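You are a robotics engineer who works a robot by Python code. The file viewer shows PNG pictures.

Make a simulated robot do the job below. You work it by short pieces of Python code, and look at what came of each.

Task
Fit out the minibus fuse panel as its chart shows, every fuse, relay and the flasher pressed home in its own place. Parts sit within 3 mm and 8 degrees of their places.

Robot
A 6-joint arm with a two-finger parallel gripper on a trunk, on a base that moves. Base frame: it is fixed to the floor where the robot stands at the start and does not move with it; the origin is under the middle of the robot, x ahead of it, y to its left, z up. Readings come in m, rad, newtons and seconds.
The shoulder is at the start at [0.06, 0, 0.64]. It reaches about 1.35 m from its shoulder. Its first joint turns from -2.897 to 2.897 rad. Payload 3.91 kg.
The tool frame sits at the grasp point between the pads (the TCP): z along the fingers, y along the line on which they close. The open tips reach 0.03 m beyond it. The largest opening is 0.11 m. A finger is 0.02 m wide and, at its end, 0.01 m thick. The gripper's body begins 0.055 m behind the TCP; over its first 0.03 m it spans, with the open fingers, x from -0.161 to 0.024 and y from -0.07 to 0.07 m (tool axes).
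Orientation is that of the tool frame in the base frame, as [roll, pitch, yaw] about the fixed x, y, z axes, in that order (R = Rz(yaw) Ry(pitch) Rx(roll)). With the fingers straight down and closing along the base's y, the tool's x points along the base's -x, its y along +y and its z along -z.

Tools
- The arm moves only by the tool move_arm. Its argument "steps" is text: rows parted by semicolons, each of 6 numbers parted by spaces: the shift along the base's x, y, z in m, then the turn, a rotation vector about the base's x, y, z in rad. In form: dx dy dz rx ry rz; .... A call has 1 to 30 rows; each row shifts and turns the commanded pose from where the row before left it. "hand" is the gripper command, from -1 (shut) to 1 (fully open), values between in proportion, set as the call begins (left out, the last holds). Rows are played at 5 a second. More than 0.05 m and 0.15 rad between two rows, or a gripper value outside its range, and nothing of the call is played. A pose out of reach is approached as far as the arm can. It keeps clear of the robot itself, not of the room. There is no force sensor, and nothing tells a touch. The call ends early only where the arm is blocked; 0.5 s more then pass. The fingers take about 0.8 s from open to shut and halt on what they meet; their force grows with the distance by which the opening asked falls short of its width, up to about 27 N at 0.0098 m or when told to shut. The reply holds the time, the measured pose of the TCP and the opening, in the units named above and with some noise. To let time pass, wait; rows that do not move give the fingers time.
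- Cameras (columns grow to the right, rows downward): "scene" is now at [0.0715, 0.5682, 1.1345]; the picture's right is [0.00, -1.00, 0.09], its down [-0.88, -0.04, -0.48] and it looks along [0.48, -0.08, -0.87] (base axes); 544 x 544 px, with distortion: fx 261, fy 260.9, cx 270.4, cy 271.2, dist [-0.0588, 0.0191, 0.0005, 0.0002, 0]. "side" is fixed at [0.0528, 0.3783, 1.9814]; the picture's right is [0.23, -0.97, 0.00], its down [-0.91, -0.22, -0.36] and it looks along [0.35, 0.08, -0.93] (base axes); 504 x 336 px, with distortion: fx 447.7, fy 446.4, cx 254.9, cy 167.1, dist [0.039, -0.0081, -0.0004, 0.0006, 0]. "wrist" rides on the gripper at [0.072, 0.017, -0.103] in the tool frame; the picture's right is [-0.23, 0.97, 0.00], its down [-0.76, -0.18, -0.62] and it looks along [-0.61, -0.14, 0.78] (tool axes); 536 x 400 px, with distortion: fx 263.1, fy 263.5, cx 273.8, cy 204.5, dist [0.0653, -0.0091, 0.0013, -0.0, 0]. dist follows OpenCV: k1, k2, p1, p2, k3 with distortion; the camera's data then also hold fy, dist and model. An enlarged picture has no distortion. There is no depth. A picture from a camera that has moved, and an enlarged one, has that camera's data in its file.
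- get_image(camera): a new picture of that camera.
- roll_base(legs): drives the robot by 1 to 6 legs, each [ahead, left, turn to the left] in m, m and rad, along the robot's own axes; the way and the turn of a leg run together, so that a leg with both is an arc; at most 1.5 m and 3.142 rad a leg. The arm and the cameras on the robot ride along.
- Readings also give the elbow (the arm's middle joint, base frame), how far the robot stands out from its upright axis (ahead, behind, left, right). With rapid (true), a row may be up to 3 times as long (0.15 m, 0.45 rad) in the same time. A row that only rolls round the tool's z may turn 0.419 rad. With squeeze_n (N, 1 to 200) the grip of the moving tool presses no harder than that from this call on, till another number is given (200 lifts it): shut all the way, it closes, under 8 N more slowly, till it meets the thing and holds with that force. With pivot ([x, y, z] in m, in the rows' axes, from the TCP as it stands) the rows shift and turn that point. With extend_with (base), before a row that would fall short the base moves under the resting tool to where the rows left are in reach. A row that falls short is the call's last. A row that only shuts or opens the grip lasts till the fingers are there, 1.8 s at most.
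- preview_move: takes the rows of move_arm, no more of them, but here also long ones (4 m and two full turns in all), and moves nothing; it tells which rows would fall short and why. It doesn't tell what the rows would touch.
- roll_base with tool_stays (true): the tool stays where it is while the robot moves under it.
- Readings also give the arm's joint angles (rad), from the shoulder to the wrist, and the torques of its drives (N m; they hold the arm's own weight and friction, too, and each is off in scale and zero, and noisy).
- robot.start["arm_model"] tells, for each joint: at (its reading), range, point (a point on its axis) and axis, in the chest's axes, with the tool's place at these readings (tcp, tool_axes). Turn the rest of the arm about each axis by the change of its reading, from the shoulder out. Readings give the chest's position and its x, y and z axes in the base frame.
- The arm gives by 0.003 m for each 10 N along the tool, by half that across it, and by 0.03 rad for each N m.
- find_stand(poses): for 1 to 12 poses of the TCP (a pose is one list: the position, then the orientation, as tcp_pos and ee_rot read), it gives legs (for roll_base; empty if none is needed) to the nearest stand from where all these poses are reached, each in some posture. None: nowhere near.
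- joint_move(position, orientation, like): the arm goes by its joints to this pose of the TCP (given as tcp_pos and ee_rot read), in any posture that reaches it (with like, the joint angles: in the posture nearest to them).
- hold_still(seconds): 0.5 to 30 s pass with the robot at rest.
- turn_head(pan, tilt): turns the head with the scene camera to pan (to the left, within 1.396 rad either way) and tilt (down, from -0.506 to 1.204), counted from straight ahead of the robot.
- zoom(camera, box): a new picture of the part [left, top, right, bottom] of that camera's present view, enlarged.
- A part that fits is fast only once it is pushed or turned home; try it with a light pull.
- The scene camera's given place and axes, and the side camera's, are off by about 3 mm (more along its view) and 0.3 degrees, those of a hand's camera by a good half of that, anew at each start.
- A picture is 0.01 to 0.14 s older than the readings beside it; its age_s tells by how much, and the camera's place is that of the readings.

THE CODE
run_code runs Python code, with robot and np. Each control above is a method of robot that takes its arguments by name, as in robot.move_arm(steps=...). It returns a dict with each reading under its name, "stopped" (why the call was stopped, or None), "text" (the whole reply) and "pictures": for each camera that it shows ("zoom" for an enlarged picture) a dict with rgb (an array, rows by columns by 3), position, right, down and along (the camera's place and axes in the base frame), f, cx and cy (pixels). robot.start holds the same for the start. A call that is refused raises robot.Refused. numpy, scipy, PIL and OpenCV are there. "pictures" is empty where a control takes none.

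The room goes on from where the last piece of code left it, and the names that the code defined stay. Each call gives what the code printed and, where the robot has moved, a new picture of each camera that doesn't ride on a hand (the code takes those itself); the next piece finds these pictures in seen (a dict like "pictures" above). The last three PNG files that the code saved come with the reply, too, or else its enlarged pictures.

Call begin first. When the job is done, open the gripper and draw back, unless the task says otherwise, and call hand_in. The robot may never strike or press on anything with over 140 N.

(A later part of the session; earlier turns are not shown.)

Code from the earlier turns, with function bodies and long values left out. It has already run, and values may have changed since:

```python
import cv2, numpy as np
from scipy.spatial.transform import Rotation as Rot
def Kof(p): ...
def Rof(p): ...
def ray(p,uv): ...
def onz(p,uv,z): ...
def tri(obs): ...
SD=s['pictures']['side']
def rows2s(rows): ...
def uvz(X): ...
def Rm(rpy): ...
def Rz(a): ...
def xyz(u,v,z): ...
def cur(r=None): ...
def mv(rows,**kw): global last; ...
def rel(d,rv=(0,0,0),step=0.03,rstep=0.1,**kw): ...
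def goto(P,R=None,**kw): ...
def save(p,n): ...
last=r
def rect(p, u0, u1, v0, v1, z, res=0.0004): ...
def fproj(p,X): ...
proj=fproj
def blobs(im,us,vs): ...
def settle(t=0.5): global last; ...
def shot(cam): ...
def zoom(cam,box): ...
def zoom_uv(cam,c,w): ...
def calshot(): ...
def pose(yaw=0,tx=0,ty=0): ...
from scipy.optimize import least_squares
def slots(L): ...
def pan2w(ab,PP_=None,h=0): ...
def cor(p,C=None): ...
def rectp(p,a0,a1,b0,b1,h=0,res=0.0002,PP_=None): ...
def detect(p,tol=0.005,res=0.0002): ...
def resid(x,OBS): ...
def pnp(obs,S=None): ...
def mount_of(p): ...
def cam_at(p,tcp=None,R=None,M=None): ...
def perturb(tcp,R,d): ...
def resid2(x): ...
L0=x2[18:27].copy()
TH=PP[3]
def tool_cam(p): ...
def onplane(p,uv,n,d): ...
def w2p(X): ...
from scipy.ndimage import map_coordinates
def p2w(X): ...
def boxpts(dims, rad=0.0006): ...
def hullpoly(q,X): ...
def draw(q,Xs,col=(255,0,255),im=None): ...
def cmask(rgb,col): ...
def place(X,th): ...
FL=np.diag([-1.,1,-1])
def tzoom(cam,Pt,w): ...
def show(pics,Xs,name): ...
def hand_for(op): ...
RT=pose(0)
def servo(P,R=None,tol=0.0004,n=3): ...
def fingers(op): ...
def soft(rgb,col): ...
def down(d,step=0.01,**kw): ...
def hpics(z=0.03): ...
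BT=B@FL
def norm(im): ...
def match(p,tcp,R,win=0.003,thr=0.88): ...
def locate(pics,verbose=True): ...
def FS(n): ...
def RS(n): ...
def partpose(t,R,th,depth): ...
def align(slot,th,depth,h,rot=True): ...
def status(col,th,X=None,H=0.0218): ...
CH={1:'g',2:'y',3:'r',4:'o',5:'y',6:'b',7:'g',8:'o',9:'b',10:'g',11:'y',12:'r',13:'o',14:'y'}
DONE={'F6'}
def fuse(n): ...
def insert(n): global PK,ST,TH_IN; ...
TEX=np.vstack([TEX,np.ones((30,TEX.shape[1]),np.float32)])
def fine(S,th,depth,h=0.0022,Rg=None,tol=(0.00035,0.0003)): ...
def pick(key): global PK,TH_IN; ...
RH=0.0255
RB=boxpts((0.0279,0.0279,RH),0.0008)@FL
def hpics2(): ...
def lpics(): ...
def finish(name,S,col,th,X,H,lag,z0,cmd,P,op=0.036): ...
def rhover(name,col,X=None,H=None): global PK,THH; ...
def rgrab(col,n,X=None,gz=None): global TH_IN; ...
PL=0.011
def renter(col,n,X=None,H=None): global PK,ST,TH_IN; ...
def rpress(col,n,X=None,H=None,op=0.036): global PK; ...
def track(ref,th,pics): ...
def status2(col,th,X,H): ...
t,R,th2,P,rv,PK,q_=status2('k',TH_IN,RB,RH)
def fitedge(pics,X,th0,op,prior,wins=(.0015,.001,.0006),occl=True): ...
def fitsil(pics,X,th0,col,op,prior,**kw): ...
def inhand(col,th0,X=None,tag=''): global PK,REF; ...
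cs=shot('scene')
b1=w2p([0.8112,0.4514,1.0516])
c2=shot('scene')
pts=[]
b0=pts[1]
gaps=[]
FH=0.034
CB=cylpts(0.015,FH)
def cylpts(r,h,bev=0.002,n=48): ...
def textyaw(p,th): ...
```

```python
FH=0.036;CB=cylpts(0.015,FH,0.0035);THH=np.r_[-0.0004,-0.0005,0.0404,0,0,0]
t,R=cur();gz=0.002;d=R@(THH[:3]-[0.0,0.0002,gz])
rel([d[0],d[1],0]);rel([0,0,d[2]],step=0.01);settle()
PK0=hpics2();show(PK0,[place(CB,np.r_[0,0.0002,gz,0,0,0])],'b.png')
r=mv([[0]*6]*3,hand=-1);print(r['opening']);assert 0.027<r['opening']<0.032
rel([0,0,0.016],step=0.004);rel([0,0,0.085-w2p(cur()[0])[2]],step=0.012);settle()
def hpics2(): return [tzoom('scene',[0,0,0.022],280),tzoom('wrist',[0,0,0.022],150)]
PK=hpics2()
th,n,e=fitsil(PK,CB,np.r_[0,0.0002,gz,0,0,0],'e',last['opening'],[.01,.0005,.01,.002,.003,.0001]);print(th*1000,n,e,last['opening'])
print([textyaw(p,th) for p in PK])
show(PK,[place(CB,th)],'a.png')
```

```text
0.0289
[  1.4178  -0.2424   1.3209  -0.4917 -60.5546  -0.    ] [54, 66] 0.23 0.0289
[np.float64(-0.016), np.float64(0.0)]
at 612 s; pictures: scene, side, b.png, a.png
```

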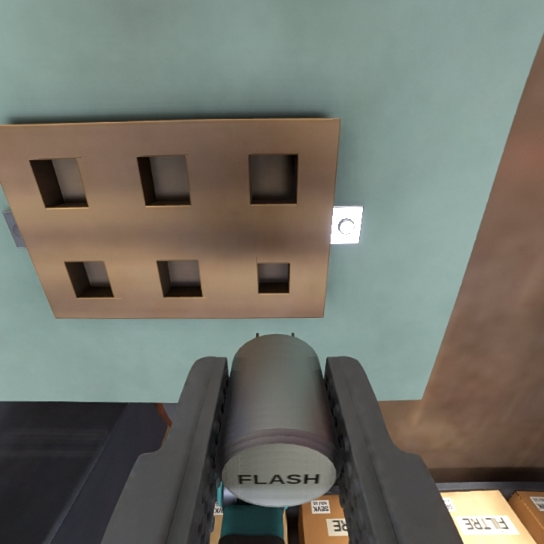

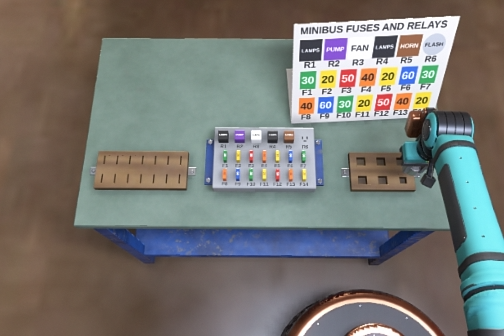

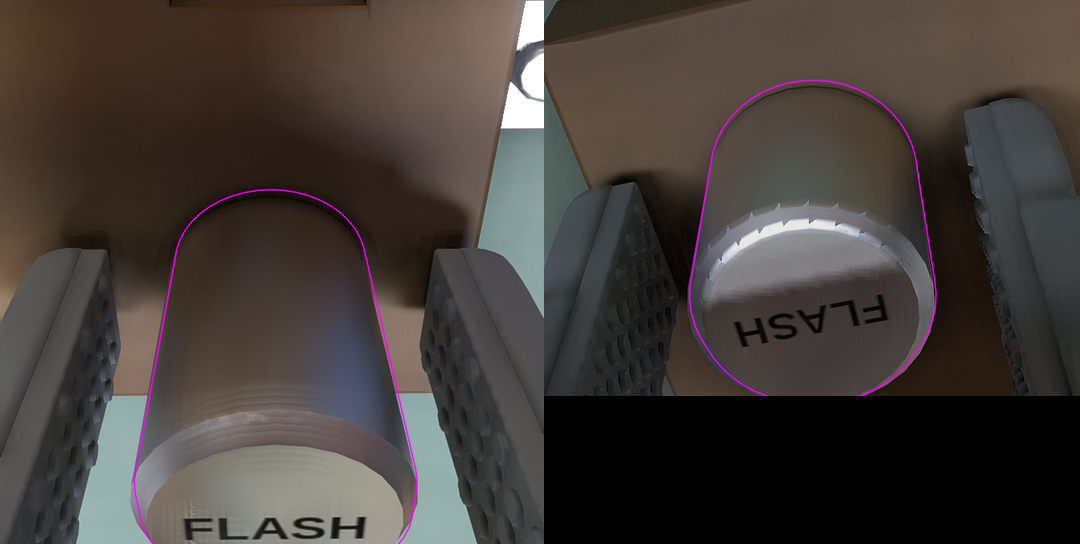

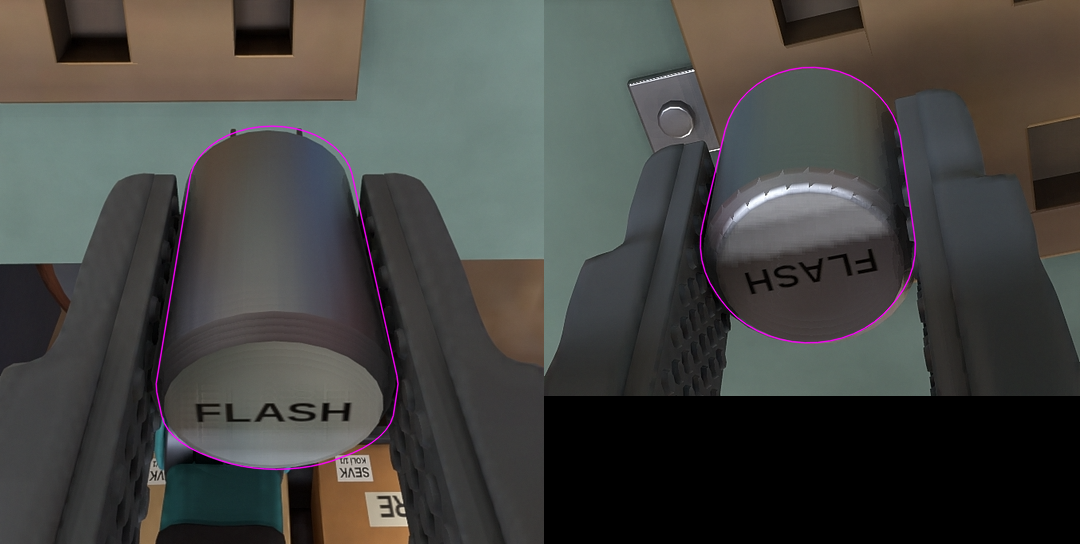

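```python
def ring(r=0.015,n=64):
    an=np.arange(n)*2*np.pi/n;return np.c_[r*np.cos(an),r*np.sin(an),np.zeros(n)]
def footfit(pics,c0,r=0.0148):
    c=np.array(c0,float)
    for w in(0.0015,0.0008):
        G=[]
        for p in pics:
            q=tool_cam(p);mp=np.log(cv2.GaussianBlur(p['rgb'].astype(np.float32),(0,0),0.8)+12);a0=np.arctan2(q['position'][1],q['position'][0]);sc=q['f']/((c-q['position'])@q['along'])
            for an in a0+np.linspace(-0.95,0.95,41):
                P3=r*np.array([np.cos(an),np.sin(an),0]);u0=proj(q,c+P3)[0];u1=proj(q,c+r*np.array([np.cos(an+.01),np.sin(an+.01),0]))[0];d=(u1-u0)/np.linalg.norm(u1-u0);n=np.array([d[1],-d[0]])
                ss=np.arange(-w*sc-2,w*sc+2,0.25);pts=u0+ss[:,None]*n
                v=np.array([map_coordinates(mp[...,i],pts[:,::-1].T,order=1) for i in range(3)]).T;dv=v[:-8]-v[8:];g=np.sqrt(dv.mean(1)**2+9*dv.var(1));j=g.argmax()
                if g[j]>0.04: G.append((q,P3,n,u0+ss[4:-4][j]*n,sc))
        rr=least_squares(lambda c:np.array([(proj(q,c+P3)[0]-e)@n/sc/0.0001 for q,P3,n,e,sc in G]),c,loss='soft_l1',x_scale=0.001);c=rr.x
    return c,len(G),round(float(np.median(np.abs(rr.fun))*0.1),3)
print('pre  top',tri([(tool_cam(PK0[0]),(275,528)),(tool_cam(PK0[1]),(811-544,321))]))
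print('held top',tri([(tool_cam(PK[0]),(274,411.5)),(tool_cam(PK[1]),(811.5-544,272))]))
for r_ in(0.0144,0.0147,0.015):
    print(r_,'pre',footfit(PK0,[0,0.0002,0.037],r_),'held',footfit(PK,[0,0.0002,0.037],r_))
zp=tzoom('scene',[-0.008,0,0.046],91);save(zp,'b.png')
c,_,_=footfit(PK,[0,0.0002,0.037],0.0147);show(PK,[ring(0.0147)+c],'a.png')
print(Rot.from_matrix(PK0[0]['R'].T@RT).as_rotvec())
```

```text
pre  top (array([-0.0002,  0.0001,  0.0019]), [1.54, 1.28])
held top (array([-0.0004,  0.0001,  0.0019]), [0.63, 0.53])
0.0144 pre (array([0.0002, 0.0004, 0.0368]), 82, 0.072) held (array([0.0001, 0.0002, 0.0367]), 82, 0.076)
0.0147 pre (array([0.0001, 0.0004, 0.0362]), 82, 0.08) held (array([0.    , 0.0002, 0.0361]), 82, 0.078)
0.015 pre (array([0.    , 0.0004, 0.0356]), 82, 0.079) held (array([-0.0001,  0.0002,  0.0356]), 82, 0.078)
[-0.0076  0.001  -0.0017]
at 612 s; pictures: b.png, a.png
```

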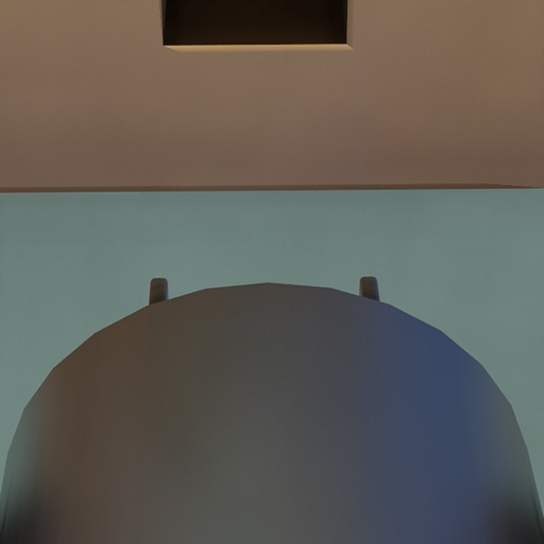

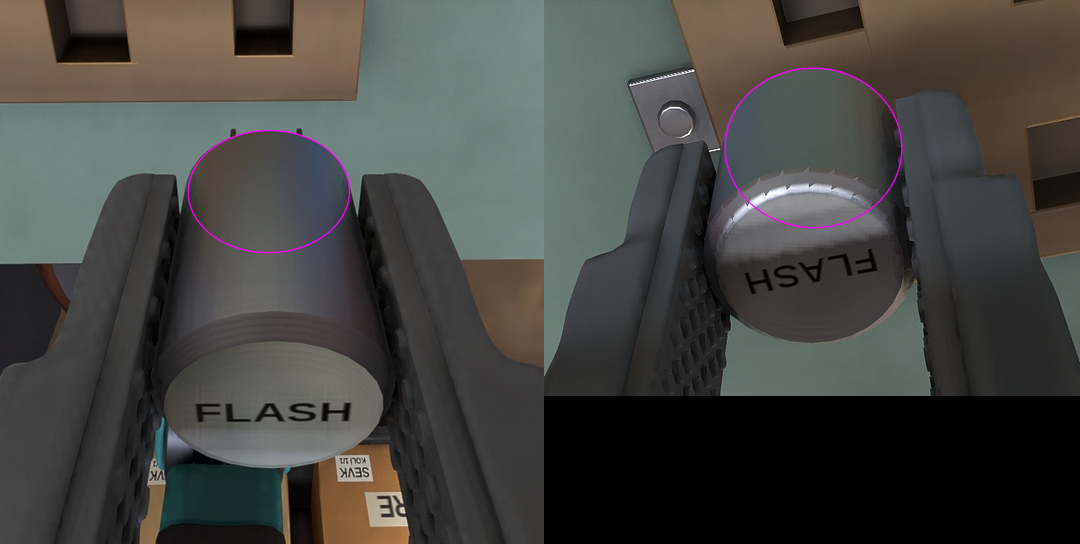

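```python
for uv in[(159,278),(368,277)]: print(onplane(tool_cam(zp),uv,[1,0,0],-0.0066)*1000)
FH=0.034;CB=cylpts(0.015,FH,0.003);TH_IN=np.r_[0.0,0.0002,0.002,0,0,0];REF=(PK,TH_IN.copy());S=RS(6)
rel([0,0,0.025],step=0.012)
goto(p2w(np.array([0.02,S[1],0.11])),RT,step=0.025);goto(p2w(S+[0,0,0.10]),RT,step=0.02);goto(p2w(S+[0,0,0.080]),RT,step=0.01);settle()
def chk():
    global PK
    PK=hpics2();d,sc=track(REF[0],REF[1],PK);print(' track',(d*1000).round(2),sc);assert min(sc)>0.6 and np.abs(d).max()<0.0006
chk()
def lpics(): return [zoom('scene',[130,220,400,400]),zoom('wrist',[170,20,420,207])]
t,R=locate(lpics());P,rv=partpose(t,R,TH_IN,FH+PL)
rel(Rz(TH)@(S+[0,0,0.011]-P),step=0.008);settle();chk()
t,R,P=fine(S,TH_IN,FH+PL)
show([tzoom('scene',[-0.005,0,0.046],110),tzoom('wrist',[0.005,0,0.046],90)],[],'b.png')
```

```text
[-6.6     6.9792 46.8757]
[-6.6    -5.9995 46.9376]
 track [-0.01  0.    0.01] [0.97, 0.89]
  locate [-0.19 -0.76  0.94 -0.88 -0.56 -2.02] [('s', 3), ('w', 7)] rms 0.13
 track [-0.01  0.01  0.01] [0.97, 0.89]
  locate [-0.59 -0.34  0.37 -0.25 -0.04 -2.54] [('s', 2), ('w', 4)] rms 0.15
 tip [[-0.02, -0.38, 10.53], [0.36, -0.31, 1.98]]
at 622 s; pictures: scene, side, b.png
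```

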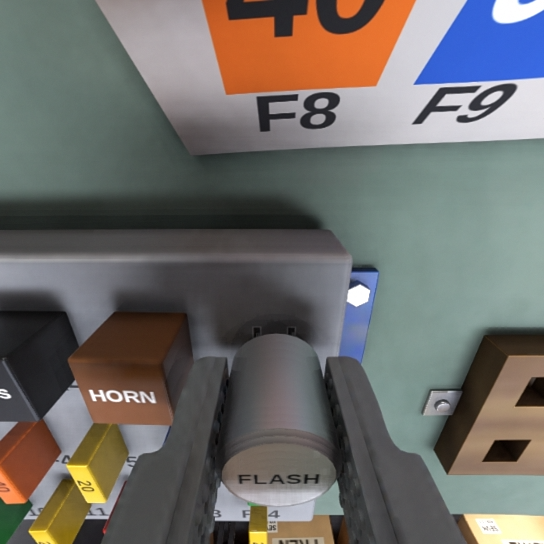

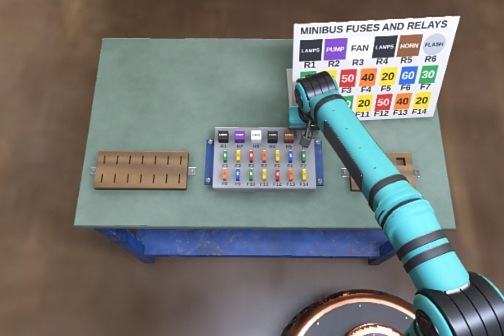

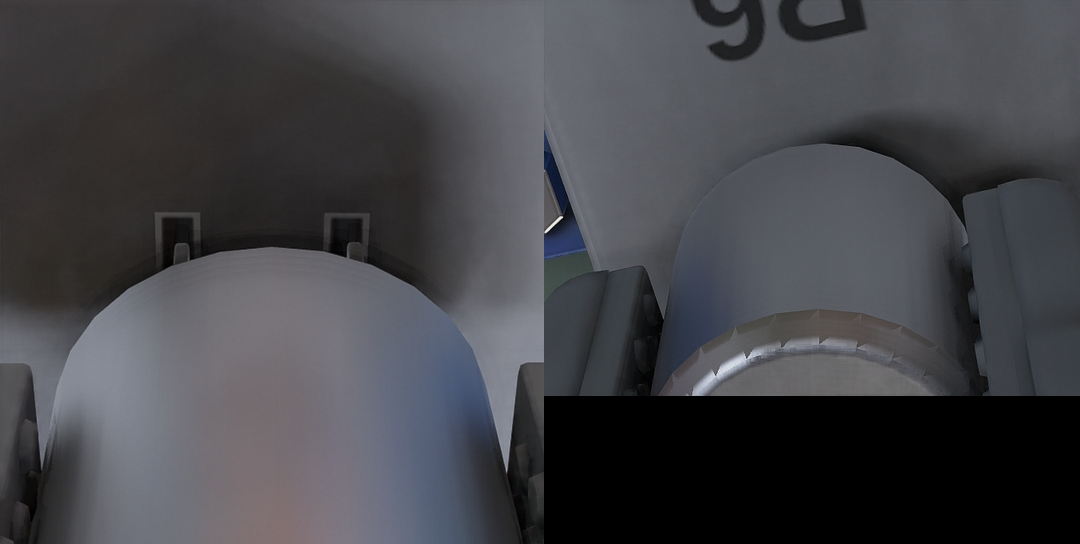

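```python
sub=TEX[100:170,1225:1325];save(cv2.resize((np.clip(sub,0,1.2)*210).astype(np.uint8),None,fx=8,fy=8,interpolation=cv2.INTER_CUBIC),'a.png')
print(TEX[106:120,1242].round(2),TEX[130,1228:1256].round(2))
zs=tzoom('scene',[-0.005,0,0.046],91);im=np.clip(zs['rgb'].astype(float)*2.2,0,255).astype(np.uint8)
t,R=locate(lpics())
q=cam_at(zs,t,R)
for sg in(1,-1):
    c=np.array([L0[4]+L0[6],-2.5*L0[3]+sg*L0[7]])
    for ha,hb in[(0.0036,0.0011),(0.0042,0.0017)]:
        cv2.polylines(im,[(proj(q,pan2w(c+np.array([[ha,hb],[ha,-hb],[-ha,-hb],[-ha,hb]])))*16).astype(np.int32)],True,(255,0,255),1,cv2.LINE_AA,4)
save(im,'b.png');print((partpose(t,R,TH_IN,FH+PL)[0]-S)*1000)
```

```text
[1.   1.   1.01 1.01 0.98 0.95 0.99 1.03 0.8  0.43 0.19 0.14 0.16 0.16] [1.   1.01 1.01 0.99 0.98 1.01 1.06 0.95 0.64 0.34 0.18 0.14 0.16 0.17 0.16 0.17 0.15 0.15 0.21 0.45 0.8  1.05 1.04 0.99 1.   1.   1.01 1.  ]
  locate [ 0.67  1.07  0.72  0.17 -0.05  0.02] [('w', 4)] rms 0.01
[ 0.3655 -0.3136  1.9816]
at 622 s; pictures: a.png, b.png
```

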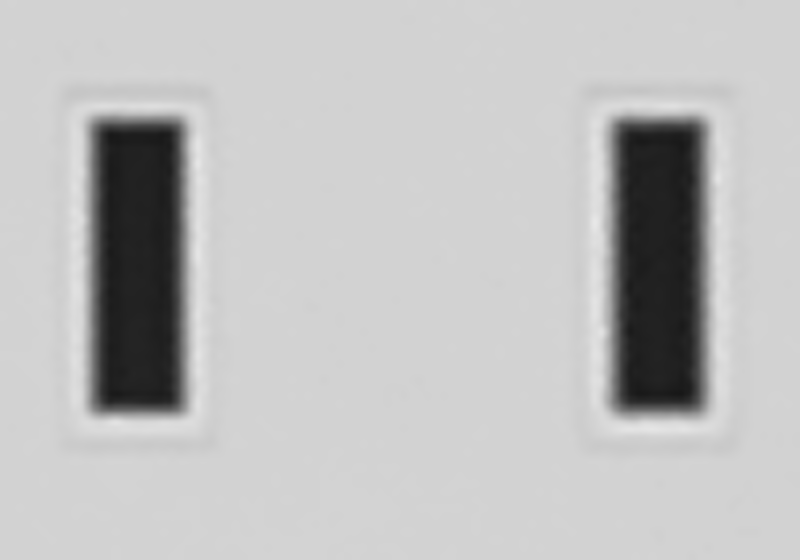

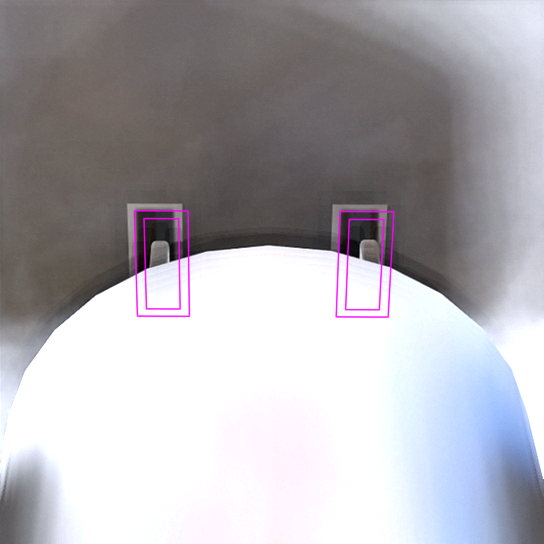

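```python
d=Rz(TH)@[0,0.0003,0]
mv([np.r_[d[:2],0.006,0,0,0],[0]*6,[0,0,-0.003,0,0,0],[0,0,-0.003,0,0,0]]);settle()
zs=tzoom('scene',[-0.005,0,0.046],91);save(np.clip(zs['rgb'].astype(float)*2.0,0,255).astype(np.uint8),'b.png')
t,R=locate(lpics());P=partpose(t,R,TH_IN,FH+PL)[0];print((P-S)*1000)
```

```text
locate [ 0.3  -0.15  0.61 -0.02  0.    0.09] [('w', 4)] rms 0.01
[0.3959 0.5779 2.0805]
at 624 s; pictures: scene, side, b.png
```

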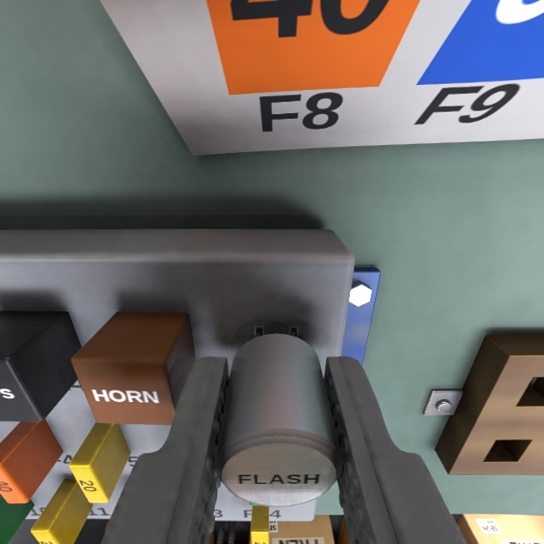

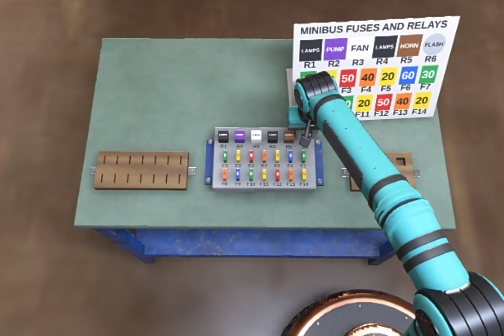

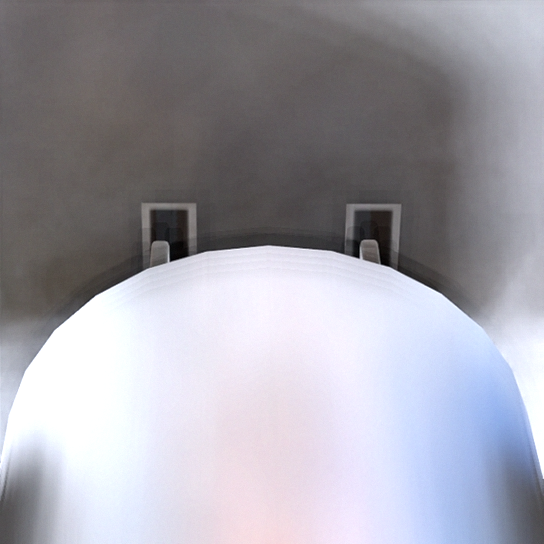

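```python
z0=w2p(t)[2];h0=P[2]+PL;cmd=P[2]+0.0003+0.005
down(cmd,step=0.002);settle()
t,R,th2,P,rv,PK,q_=status2('e',TH_IN,CB,FH);lag=w2p(t)[2]-(z0-cmd);print('entered: base',((P-S)*1000).round(2),'lag',round(lag*1000,1),(th2*1000).round(1),q_,last['joint torques'])
zs=tzoom('scene',[-0.005,0,0.044],110);save(np.clip(zs['rgb'].astype(float)*1.6,0,255).astype(np.uint8),'b.png')
```

```text
entered: base [0.41 0.39 6.64] lag 0.9 [-0.   0.2  2.   0.   0.   0. ] [0.97, 0.89] [-4.11, -34.74, -3.25, -24.7, 0.95, -0.31, -0.28]
at 626 s; pictures: scene, side, b.png
```

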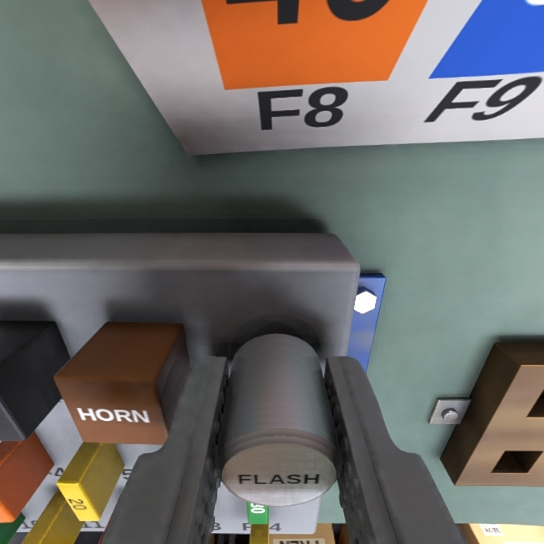

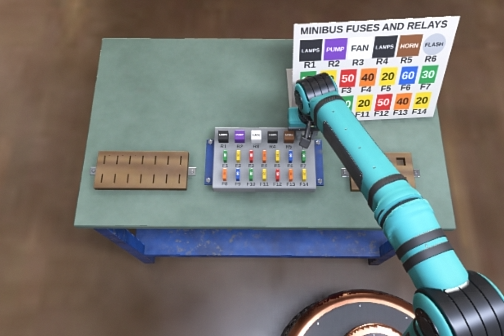

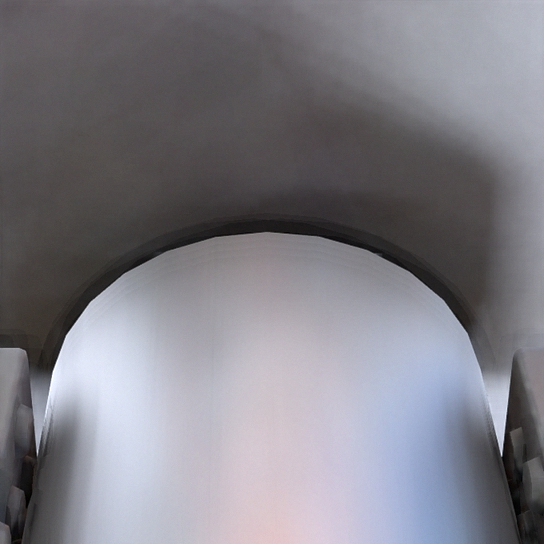

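```python
for dz in(0.005,0.004,0.003,0.003,0.002,0.002):
    down(dz,step=0.002);settle();cmd+=dz
    t,R,th2,P,rv,PK,q_=status2('e',TH_IN,CB,FH);lag=w2p(t)[2]-(z0-cmd)
    print('cmd',round(cmd,4),'lag',round(lag*1000,2),'inhand',(th2[:3]*1000).round(1),'base',((P-S)*1000).round(2),q_,'tcp z',round(w2p(cur()[0])[2]*1000,1),last['joint torques'])
    if lag>0.010 or abs(th2[2]-TH_IN[2])>0.0015: break
show(PK,[],'a.png')
```

```text
cmd 0.0124 lag 0.35 inhand [-0.   0.2  2. ] base [0.35 0.43 1.04] [0.97, 0.89] tcp z 37.3 [-3.88, -34.54, -3.52, -24.95, 0.99, -0.36, -0.31]
cmd 0.0164 lag 3.15 inhand [-0.   0.2  2. ] base [ 0.23  0.41 -0.15] [0.95, 0.89] tcp z 36.5 [-4.33, -30.15, -3.58, -21.84, 0.88, -0.36, -0.29]
cmd 0.0194 lag 6.15 inhand [-0.   0.2  2. ] base [ 0.23  0.41 -0.16] [0.95, 0.89] tcp z 36.5 [-4.12, -26.41, -3.69, -17.87, 0.94, -0.64, -0.28]
cmd 0.0224 lag 9.1 inhand [-0.   0.2  2. ] base [ 0.23  0.45 -0.19] [0.94, 0.89] tcp z 36.5 [-3.54, -21.26, -3.52, -13.79, 0.87, -0.54, -0.26]
cmd 0.0244 lag 10.06 inhand [0.  0.2 1. ] base [ 0.34  0.47 -0.25] [0.9, 0.88] tcp z 35.2 [-3.67, -18.8, -3.62, -12.14, 0.73, -0.67, -0.19]
at 631 s; pictures: scene, side, a.png
```

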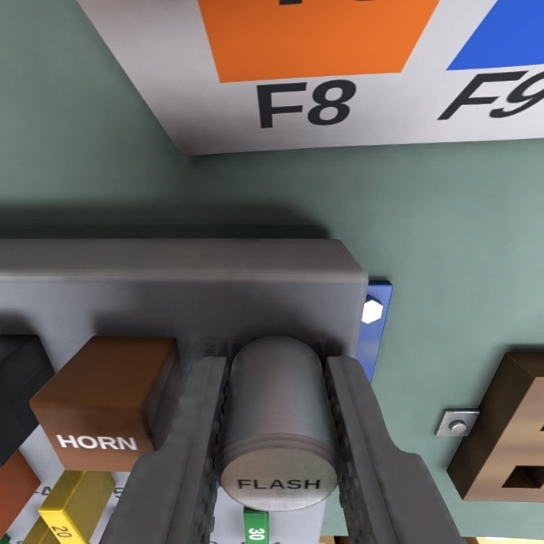

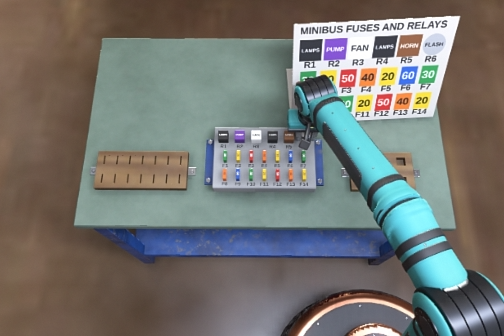

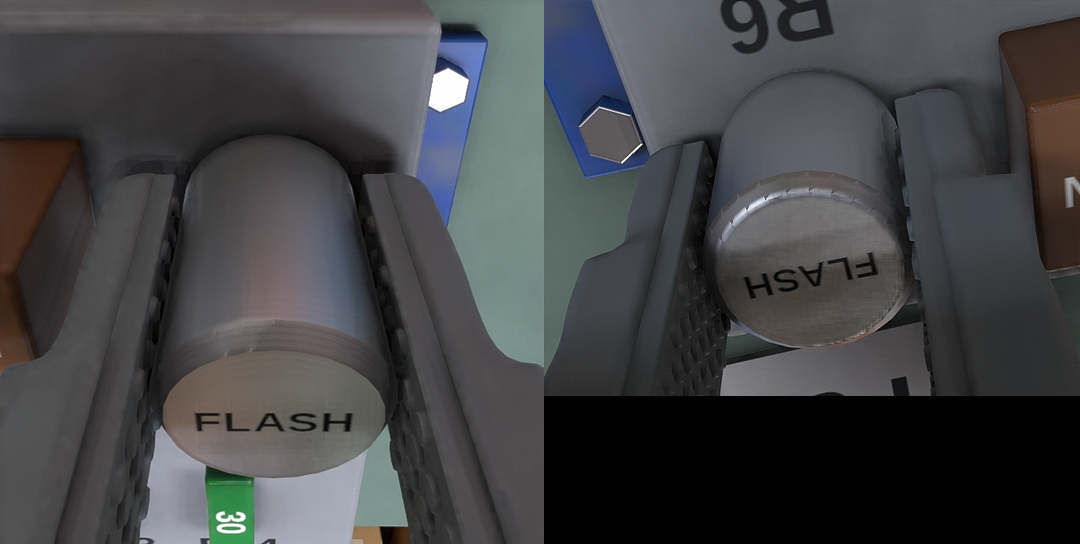

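```python
rel([0,0,lag],step=0.004);cmd-=lag;settle()
for dz in(0,0.0008,0.0008):
    if dz: rel([0,0,dz]);cmd-=dz;settle()
    t,R,th2,P2,rv,PK,q_=status2('e',TH_IN,CB,FH);lag=w2p(t)[2]-(z0-cmd)
    print('lag',round(lag*1000,2),'inhand',(th2[:3]*1000).round(1),'base',((P2-S)*1000).round(2),q_,'tcp z',round(w2p(cur()[0])[2]*1000,1),last['joint torques'])
```

```text
lag -0.02 inhand [0.  0.2 1. ] base [ 0.33  0.47 -0.24] [0.89, 0.87] tcp z 35.2 [-4.02, -34.48, -3.57, -25.74, 0.79, -0.53, -0.21]
lag -0.82 inhand [0.  0.2 1. ] base [ 0.33  0.47 -0.24] [0.9, 0.88] tcp z 35.2 [-4.44, -36.47, -3.25, -26.69, 0.96, -0.34, -0.29]
lag -1.62 inhand [0.  0.2 1. ] base [ 0.33  0.47 -0.24] [0.9, 0.88] tcp z 35.2 [-4.34, -36.4, -3.62, -26.2, 0.95, -0.28, -0.19]
at 634 s; pictures: scene, side, 1611_zoom.png, 1612_zoom.png, 1613_zoom.png
```

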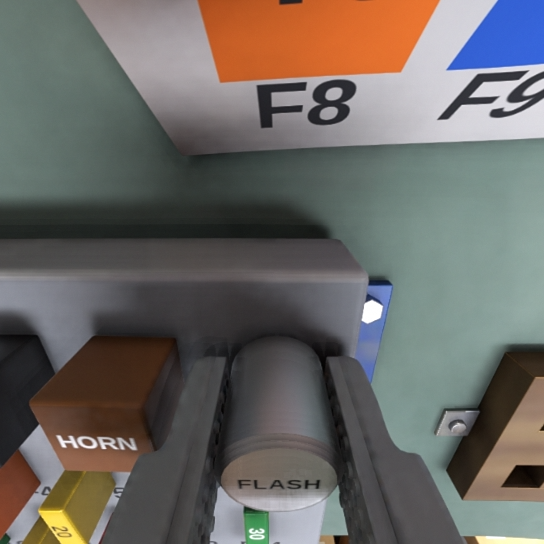

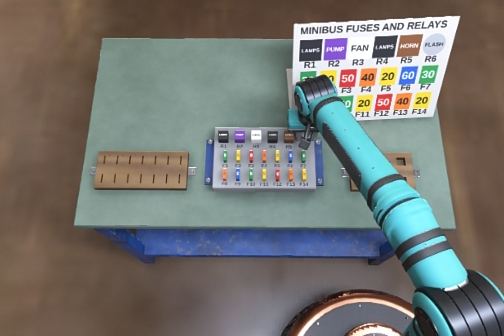

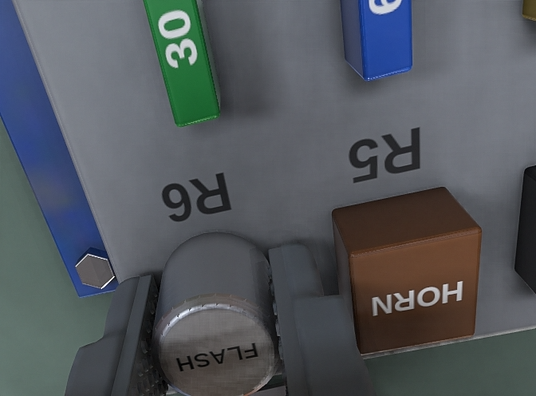

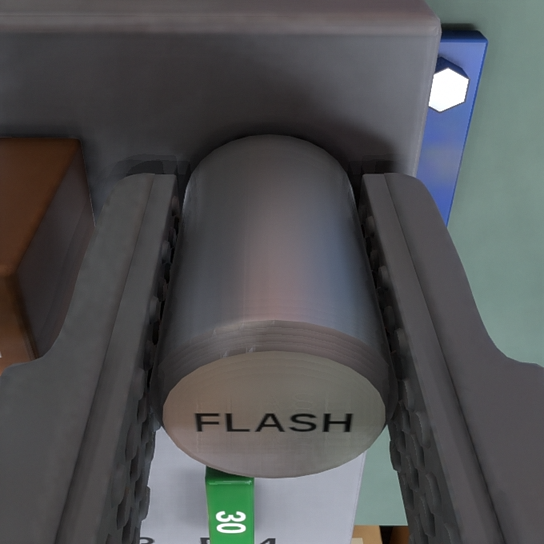

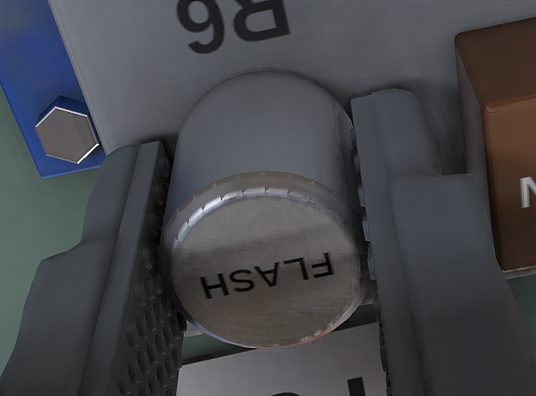

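```python
rel([0,0,0.001]);cmd-=0.001;settle()
t,R,th2,P2,rv,PK,q_=status2('e',TH_IN,CB,FH);lag=w2p(t)[2]-(z0-cmd)
print('lag',round(lag*1000,2),'inhand',(th2[:3]*1000).round(1),'base',((P2-S)*1000).round(2),q_,'tcp z',round(w2p(cur()[0])[2]*1000,1),last['joint torques'])
d=0.008-lag;down(d,step=0.003);cmd+=d;settle()
t,R,th2,P3,rv,PK,q_=status2('e',TH_IN,CB,FH);lag=w2p(t)[2]-(z0-cmd)
print('lag',round(lag*1000,2),'inhand',(th2[:3]*1000).round(1),'base',((P3-S)*1000).round(2),q_,last['joint torques'])
if P2[2]<0.0002:
    rel([0,0,lag-0.0005],step=0.004)
    mv([[0]*6]*3,hand=hand_for(0.037));print(last['opening'])
    rel([0,0,0.04],step=0.01);settle()
    PK=[tzoom('scene',[0,0,.055],220),tzoom('wrist',[0,0,.055],120)];show(PK,[],'a.png');DONE.add('R6')
```

```text
lag -2.61 inhand [0.  0.2 1. ] base [ 0.32  0.46 -0.23] [0.89, 0.87] tcp z 35.2 [-3.94, -39.62, -3.84, -29.17, 1.07, -0.23, -0.21]
lag 7.99 inhand [0.  0.2 1. ] base [ 0.32  0.46 -0.24] [0.89, 0.88] [-3.87, -22.23, -3.96, -15.74, 0.88, -0.6, -0.2]
0.0368
at 640 s; pictures: scene, side, a.png
```

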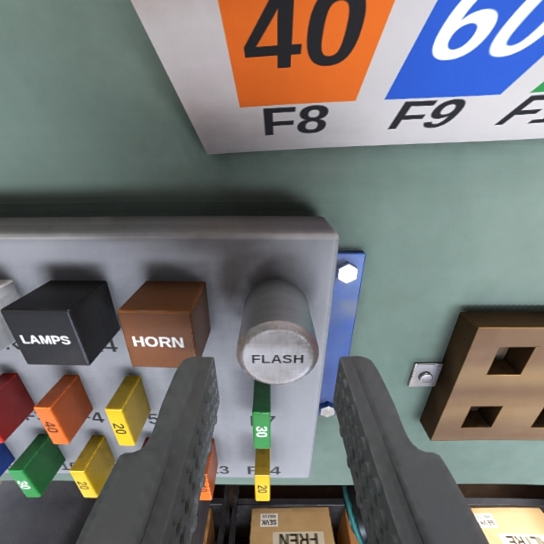

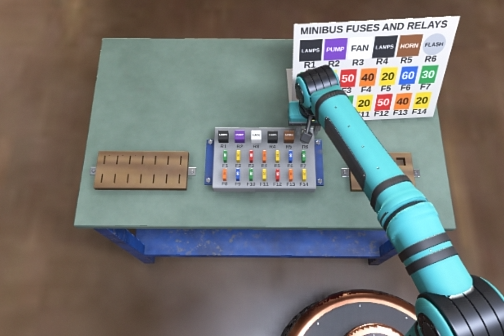

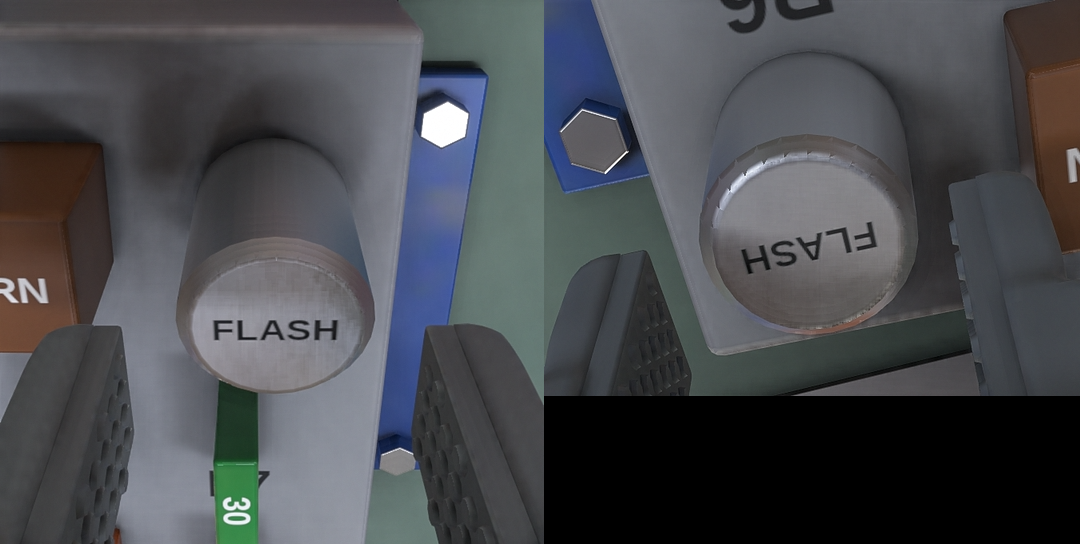

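```python
rel([0,0,0.03],step=0.015)
goto(p2w([-0.03,0,0.14]),RT,hand=1,step=0.03);settle()
def lpics(): return [zoom('scene',[60,40,490,330]),zoom('wrist',[100,0,420,240])]
t,R=locate(lpics())
for name,S_,X,H,col in [('F%d'%n,FS(n),BT,0.0215,CH[n]) for n in range(1,15)]+[('R%d'%n,RS(n),RB,RH,'e') for n in range(1,6)]+[('R6',RS(6),CB,FH,'e')]:
    th0=np.r_[(p2w(S_+[0,0,H])-t)@R,Rot.from_matrix(R.T@RT).as_rotvec()]
    pk=[tzoom('scene',th0[:3]+[0,0,.01],100),tzoom('wrist',th0[:3]+[0,0,.01],90)]
    th,k,e=fitsil(pk,X,th0,col,0.11,[.01,.01,.01,.002,.002,.05],wins=(.0015,.001))
    print(name,((w2p(t+R@th[:3])-S_-[0,0,H])*1000).round(1),'yaw deg',round(np.rad2deg(th[5]-th0[5]),1),k,e)
save(zoom('scene',[40,30,510,330]),'a.png')
```

```text
locate [-0.27 -0.28  1.21 -3.45  3.45  1.09] [('s', 25), ('w', 37)] rms 0.2
F1 [ 0.2  0.2 -0.2] yaw deg -0.0 [156, 93] 0.12
F2 [ 0.4 -0.1  0.1] yaw deg 0.0 [150, 111] 0.08
F3 [ 0.3 -0.1 -0.1] yaw deg -0.4 [141, 109] 0.32
F4 [0.  0.2 0.2] yaw deg -0.2 [137, 103] 0.11
F5 [0.3 0.1 0.2] yaw deg -0.1 [143, 105] 0.09
F6 [ 0.3 -0.  -0.1] yaw deg -0.1 [150, 103] 0.11
F7 [0.4 0.  0. ] yaw deg -0.2 [148, 79] 0.14
F8 [0.2 0.1 0. ] yaw deg 0.1 [136, 154] 0.1
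F9 [ 0.4 -0.   0.1] yaw deg 0.1 [132, 138] 0.1
F10 [0.4 0.1 0.1] yaw deg -0.2 [128, 127] 0.37
F11 [0.5 0.2 0.4] yaw deg -0.5 [127, 123] 0.33
F12 [-0.   0.2  0.3] yaw deg -0.2 [128, 124] 0.13
F13 [0.3 0.  0.3] yaw deg -0.3 [132, 126] 0.11
F14 [0.3 0.2 0.3] yaw deg -0.4 [138, 130] 0.09
R1 [-0.2 -0.2  0.3] yaw deg 1.1 [286] 0.32
R2 [ 0.3  0.1 -0.2] yaw deg -0.0 [277, 146] 0.15
R3 [0.2 0.  0.2] yaw deg 0.0 [259, 134] 0.05
R4 [ 0.2 -0.5 -1.4] yaw deg -0.8 [259, 131] 0.46
R5 [0.2 0.2 0.2] yaw deg 0.6 [282, 135] 0.17
R6 [ 0.3 -0.   0.2] yaw deg 0.2 [217, 65] 0.21
at 643 s; pictures: scene, side, a.png
```

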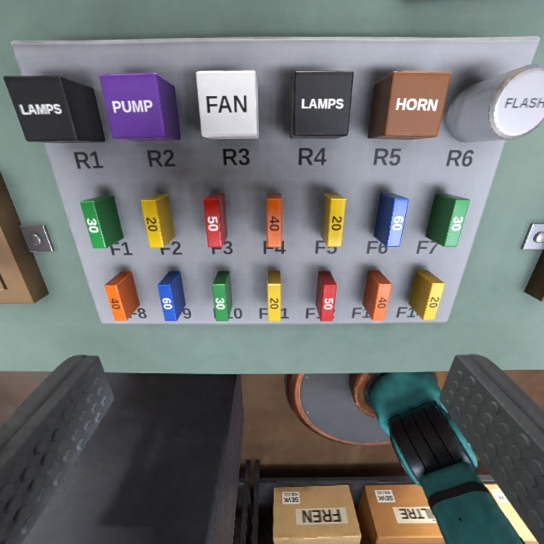

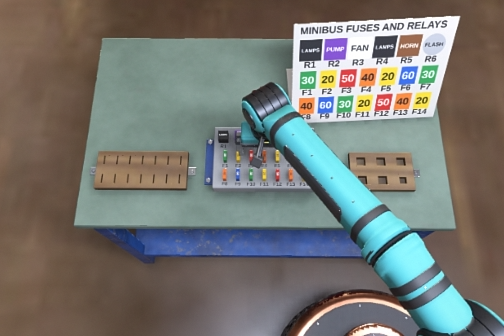

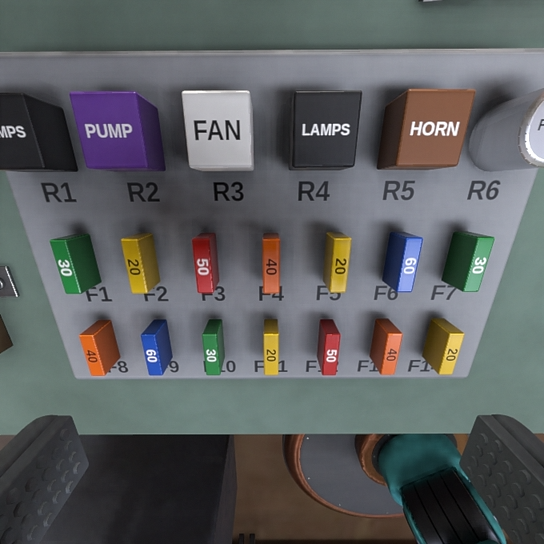

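```python
rel([0,0,0.10],step=0.03)
goto([0.20,0.56,1.10],RT,step=0.04);settle(1.0);print(last['text'])
save(zoom('side',[190,5,470,200]),'a.png')
a=cv2.cvtColor(SD['rgb'],cv2.COLOR_RGB2GRAY).astype(np.float32);b=cv2.cvtColor(shot('side')['rgb'],cv2.COLOR_RGB2GRAY).astype(np.float32)
print('chart shift px',cv2.phaseCorrelate(a[10:125,290:465],b[10:125,290:465]))
```

```text
t: 647.6
tcp_pos: [0.199, 0.5591, 1.0996]
ee_rot: [3.139, -0.006, -2.916]
opening: 0.1096
joint angles: [-1.326, -0.028, 0.0, 1.552, 0.005, 1.616, 1.101]
joint torques: [-2.76, -25.51, -3.53, -24.6, 0.37, -0.04, -0.28]
elbow: [0.0708, 0.0265, 1.2352]
robot x, y, heading: [-0.0, 0.0021, 0.004]
stands out: [0.319, 0.305, 0.63, 0.305]
chest position: [0.0604, 0.0013, 0.6393]
chest axes: [[1.0, 0.0, -0.0014], [0.0, 1.0, -0.0019], [0.0014, 0.0019, 1.0]]
head pan, tilt: [-0.002, 0.421]
chart shift px ((0.0035963666941825068, 0.005637129854058287), 0.9984232990830033)
at 648 s; pictures: scene, side, a.png
```

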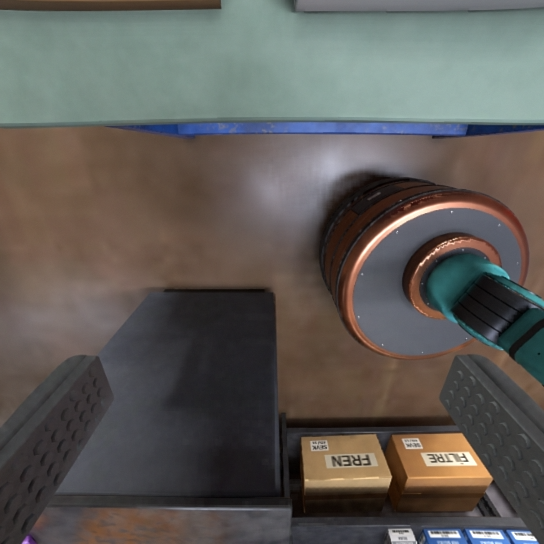

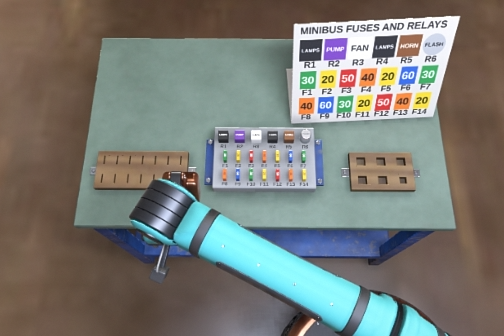

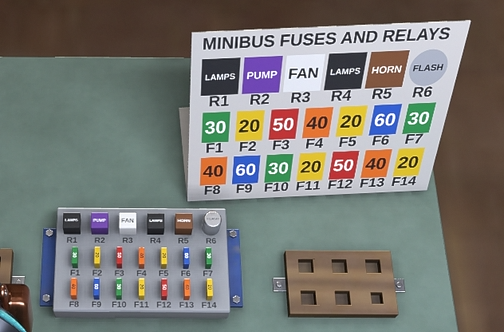

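Request:
hand_in()

```text
Handed in.
```

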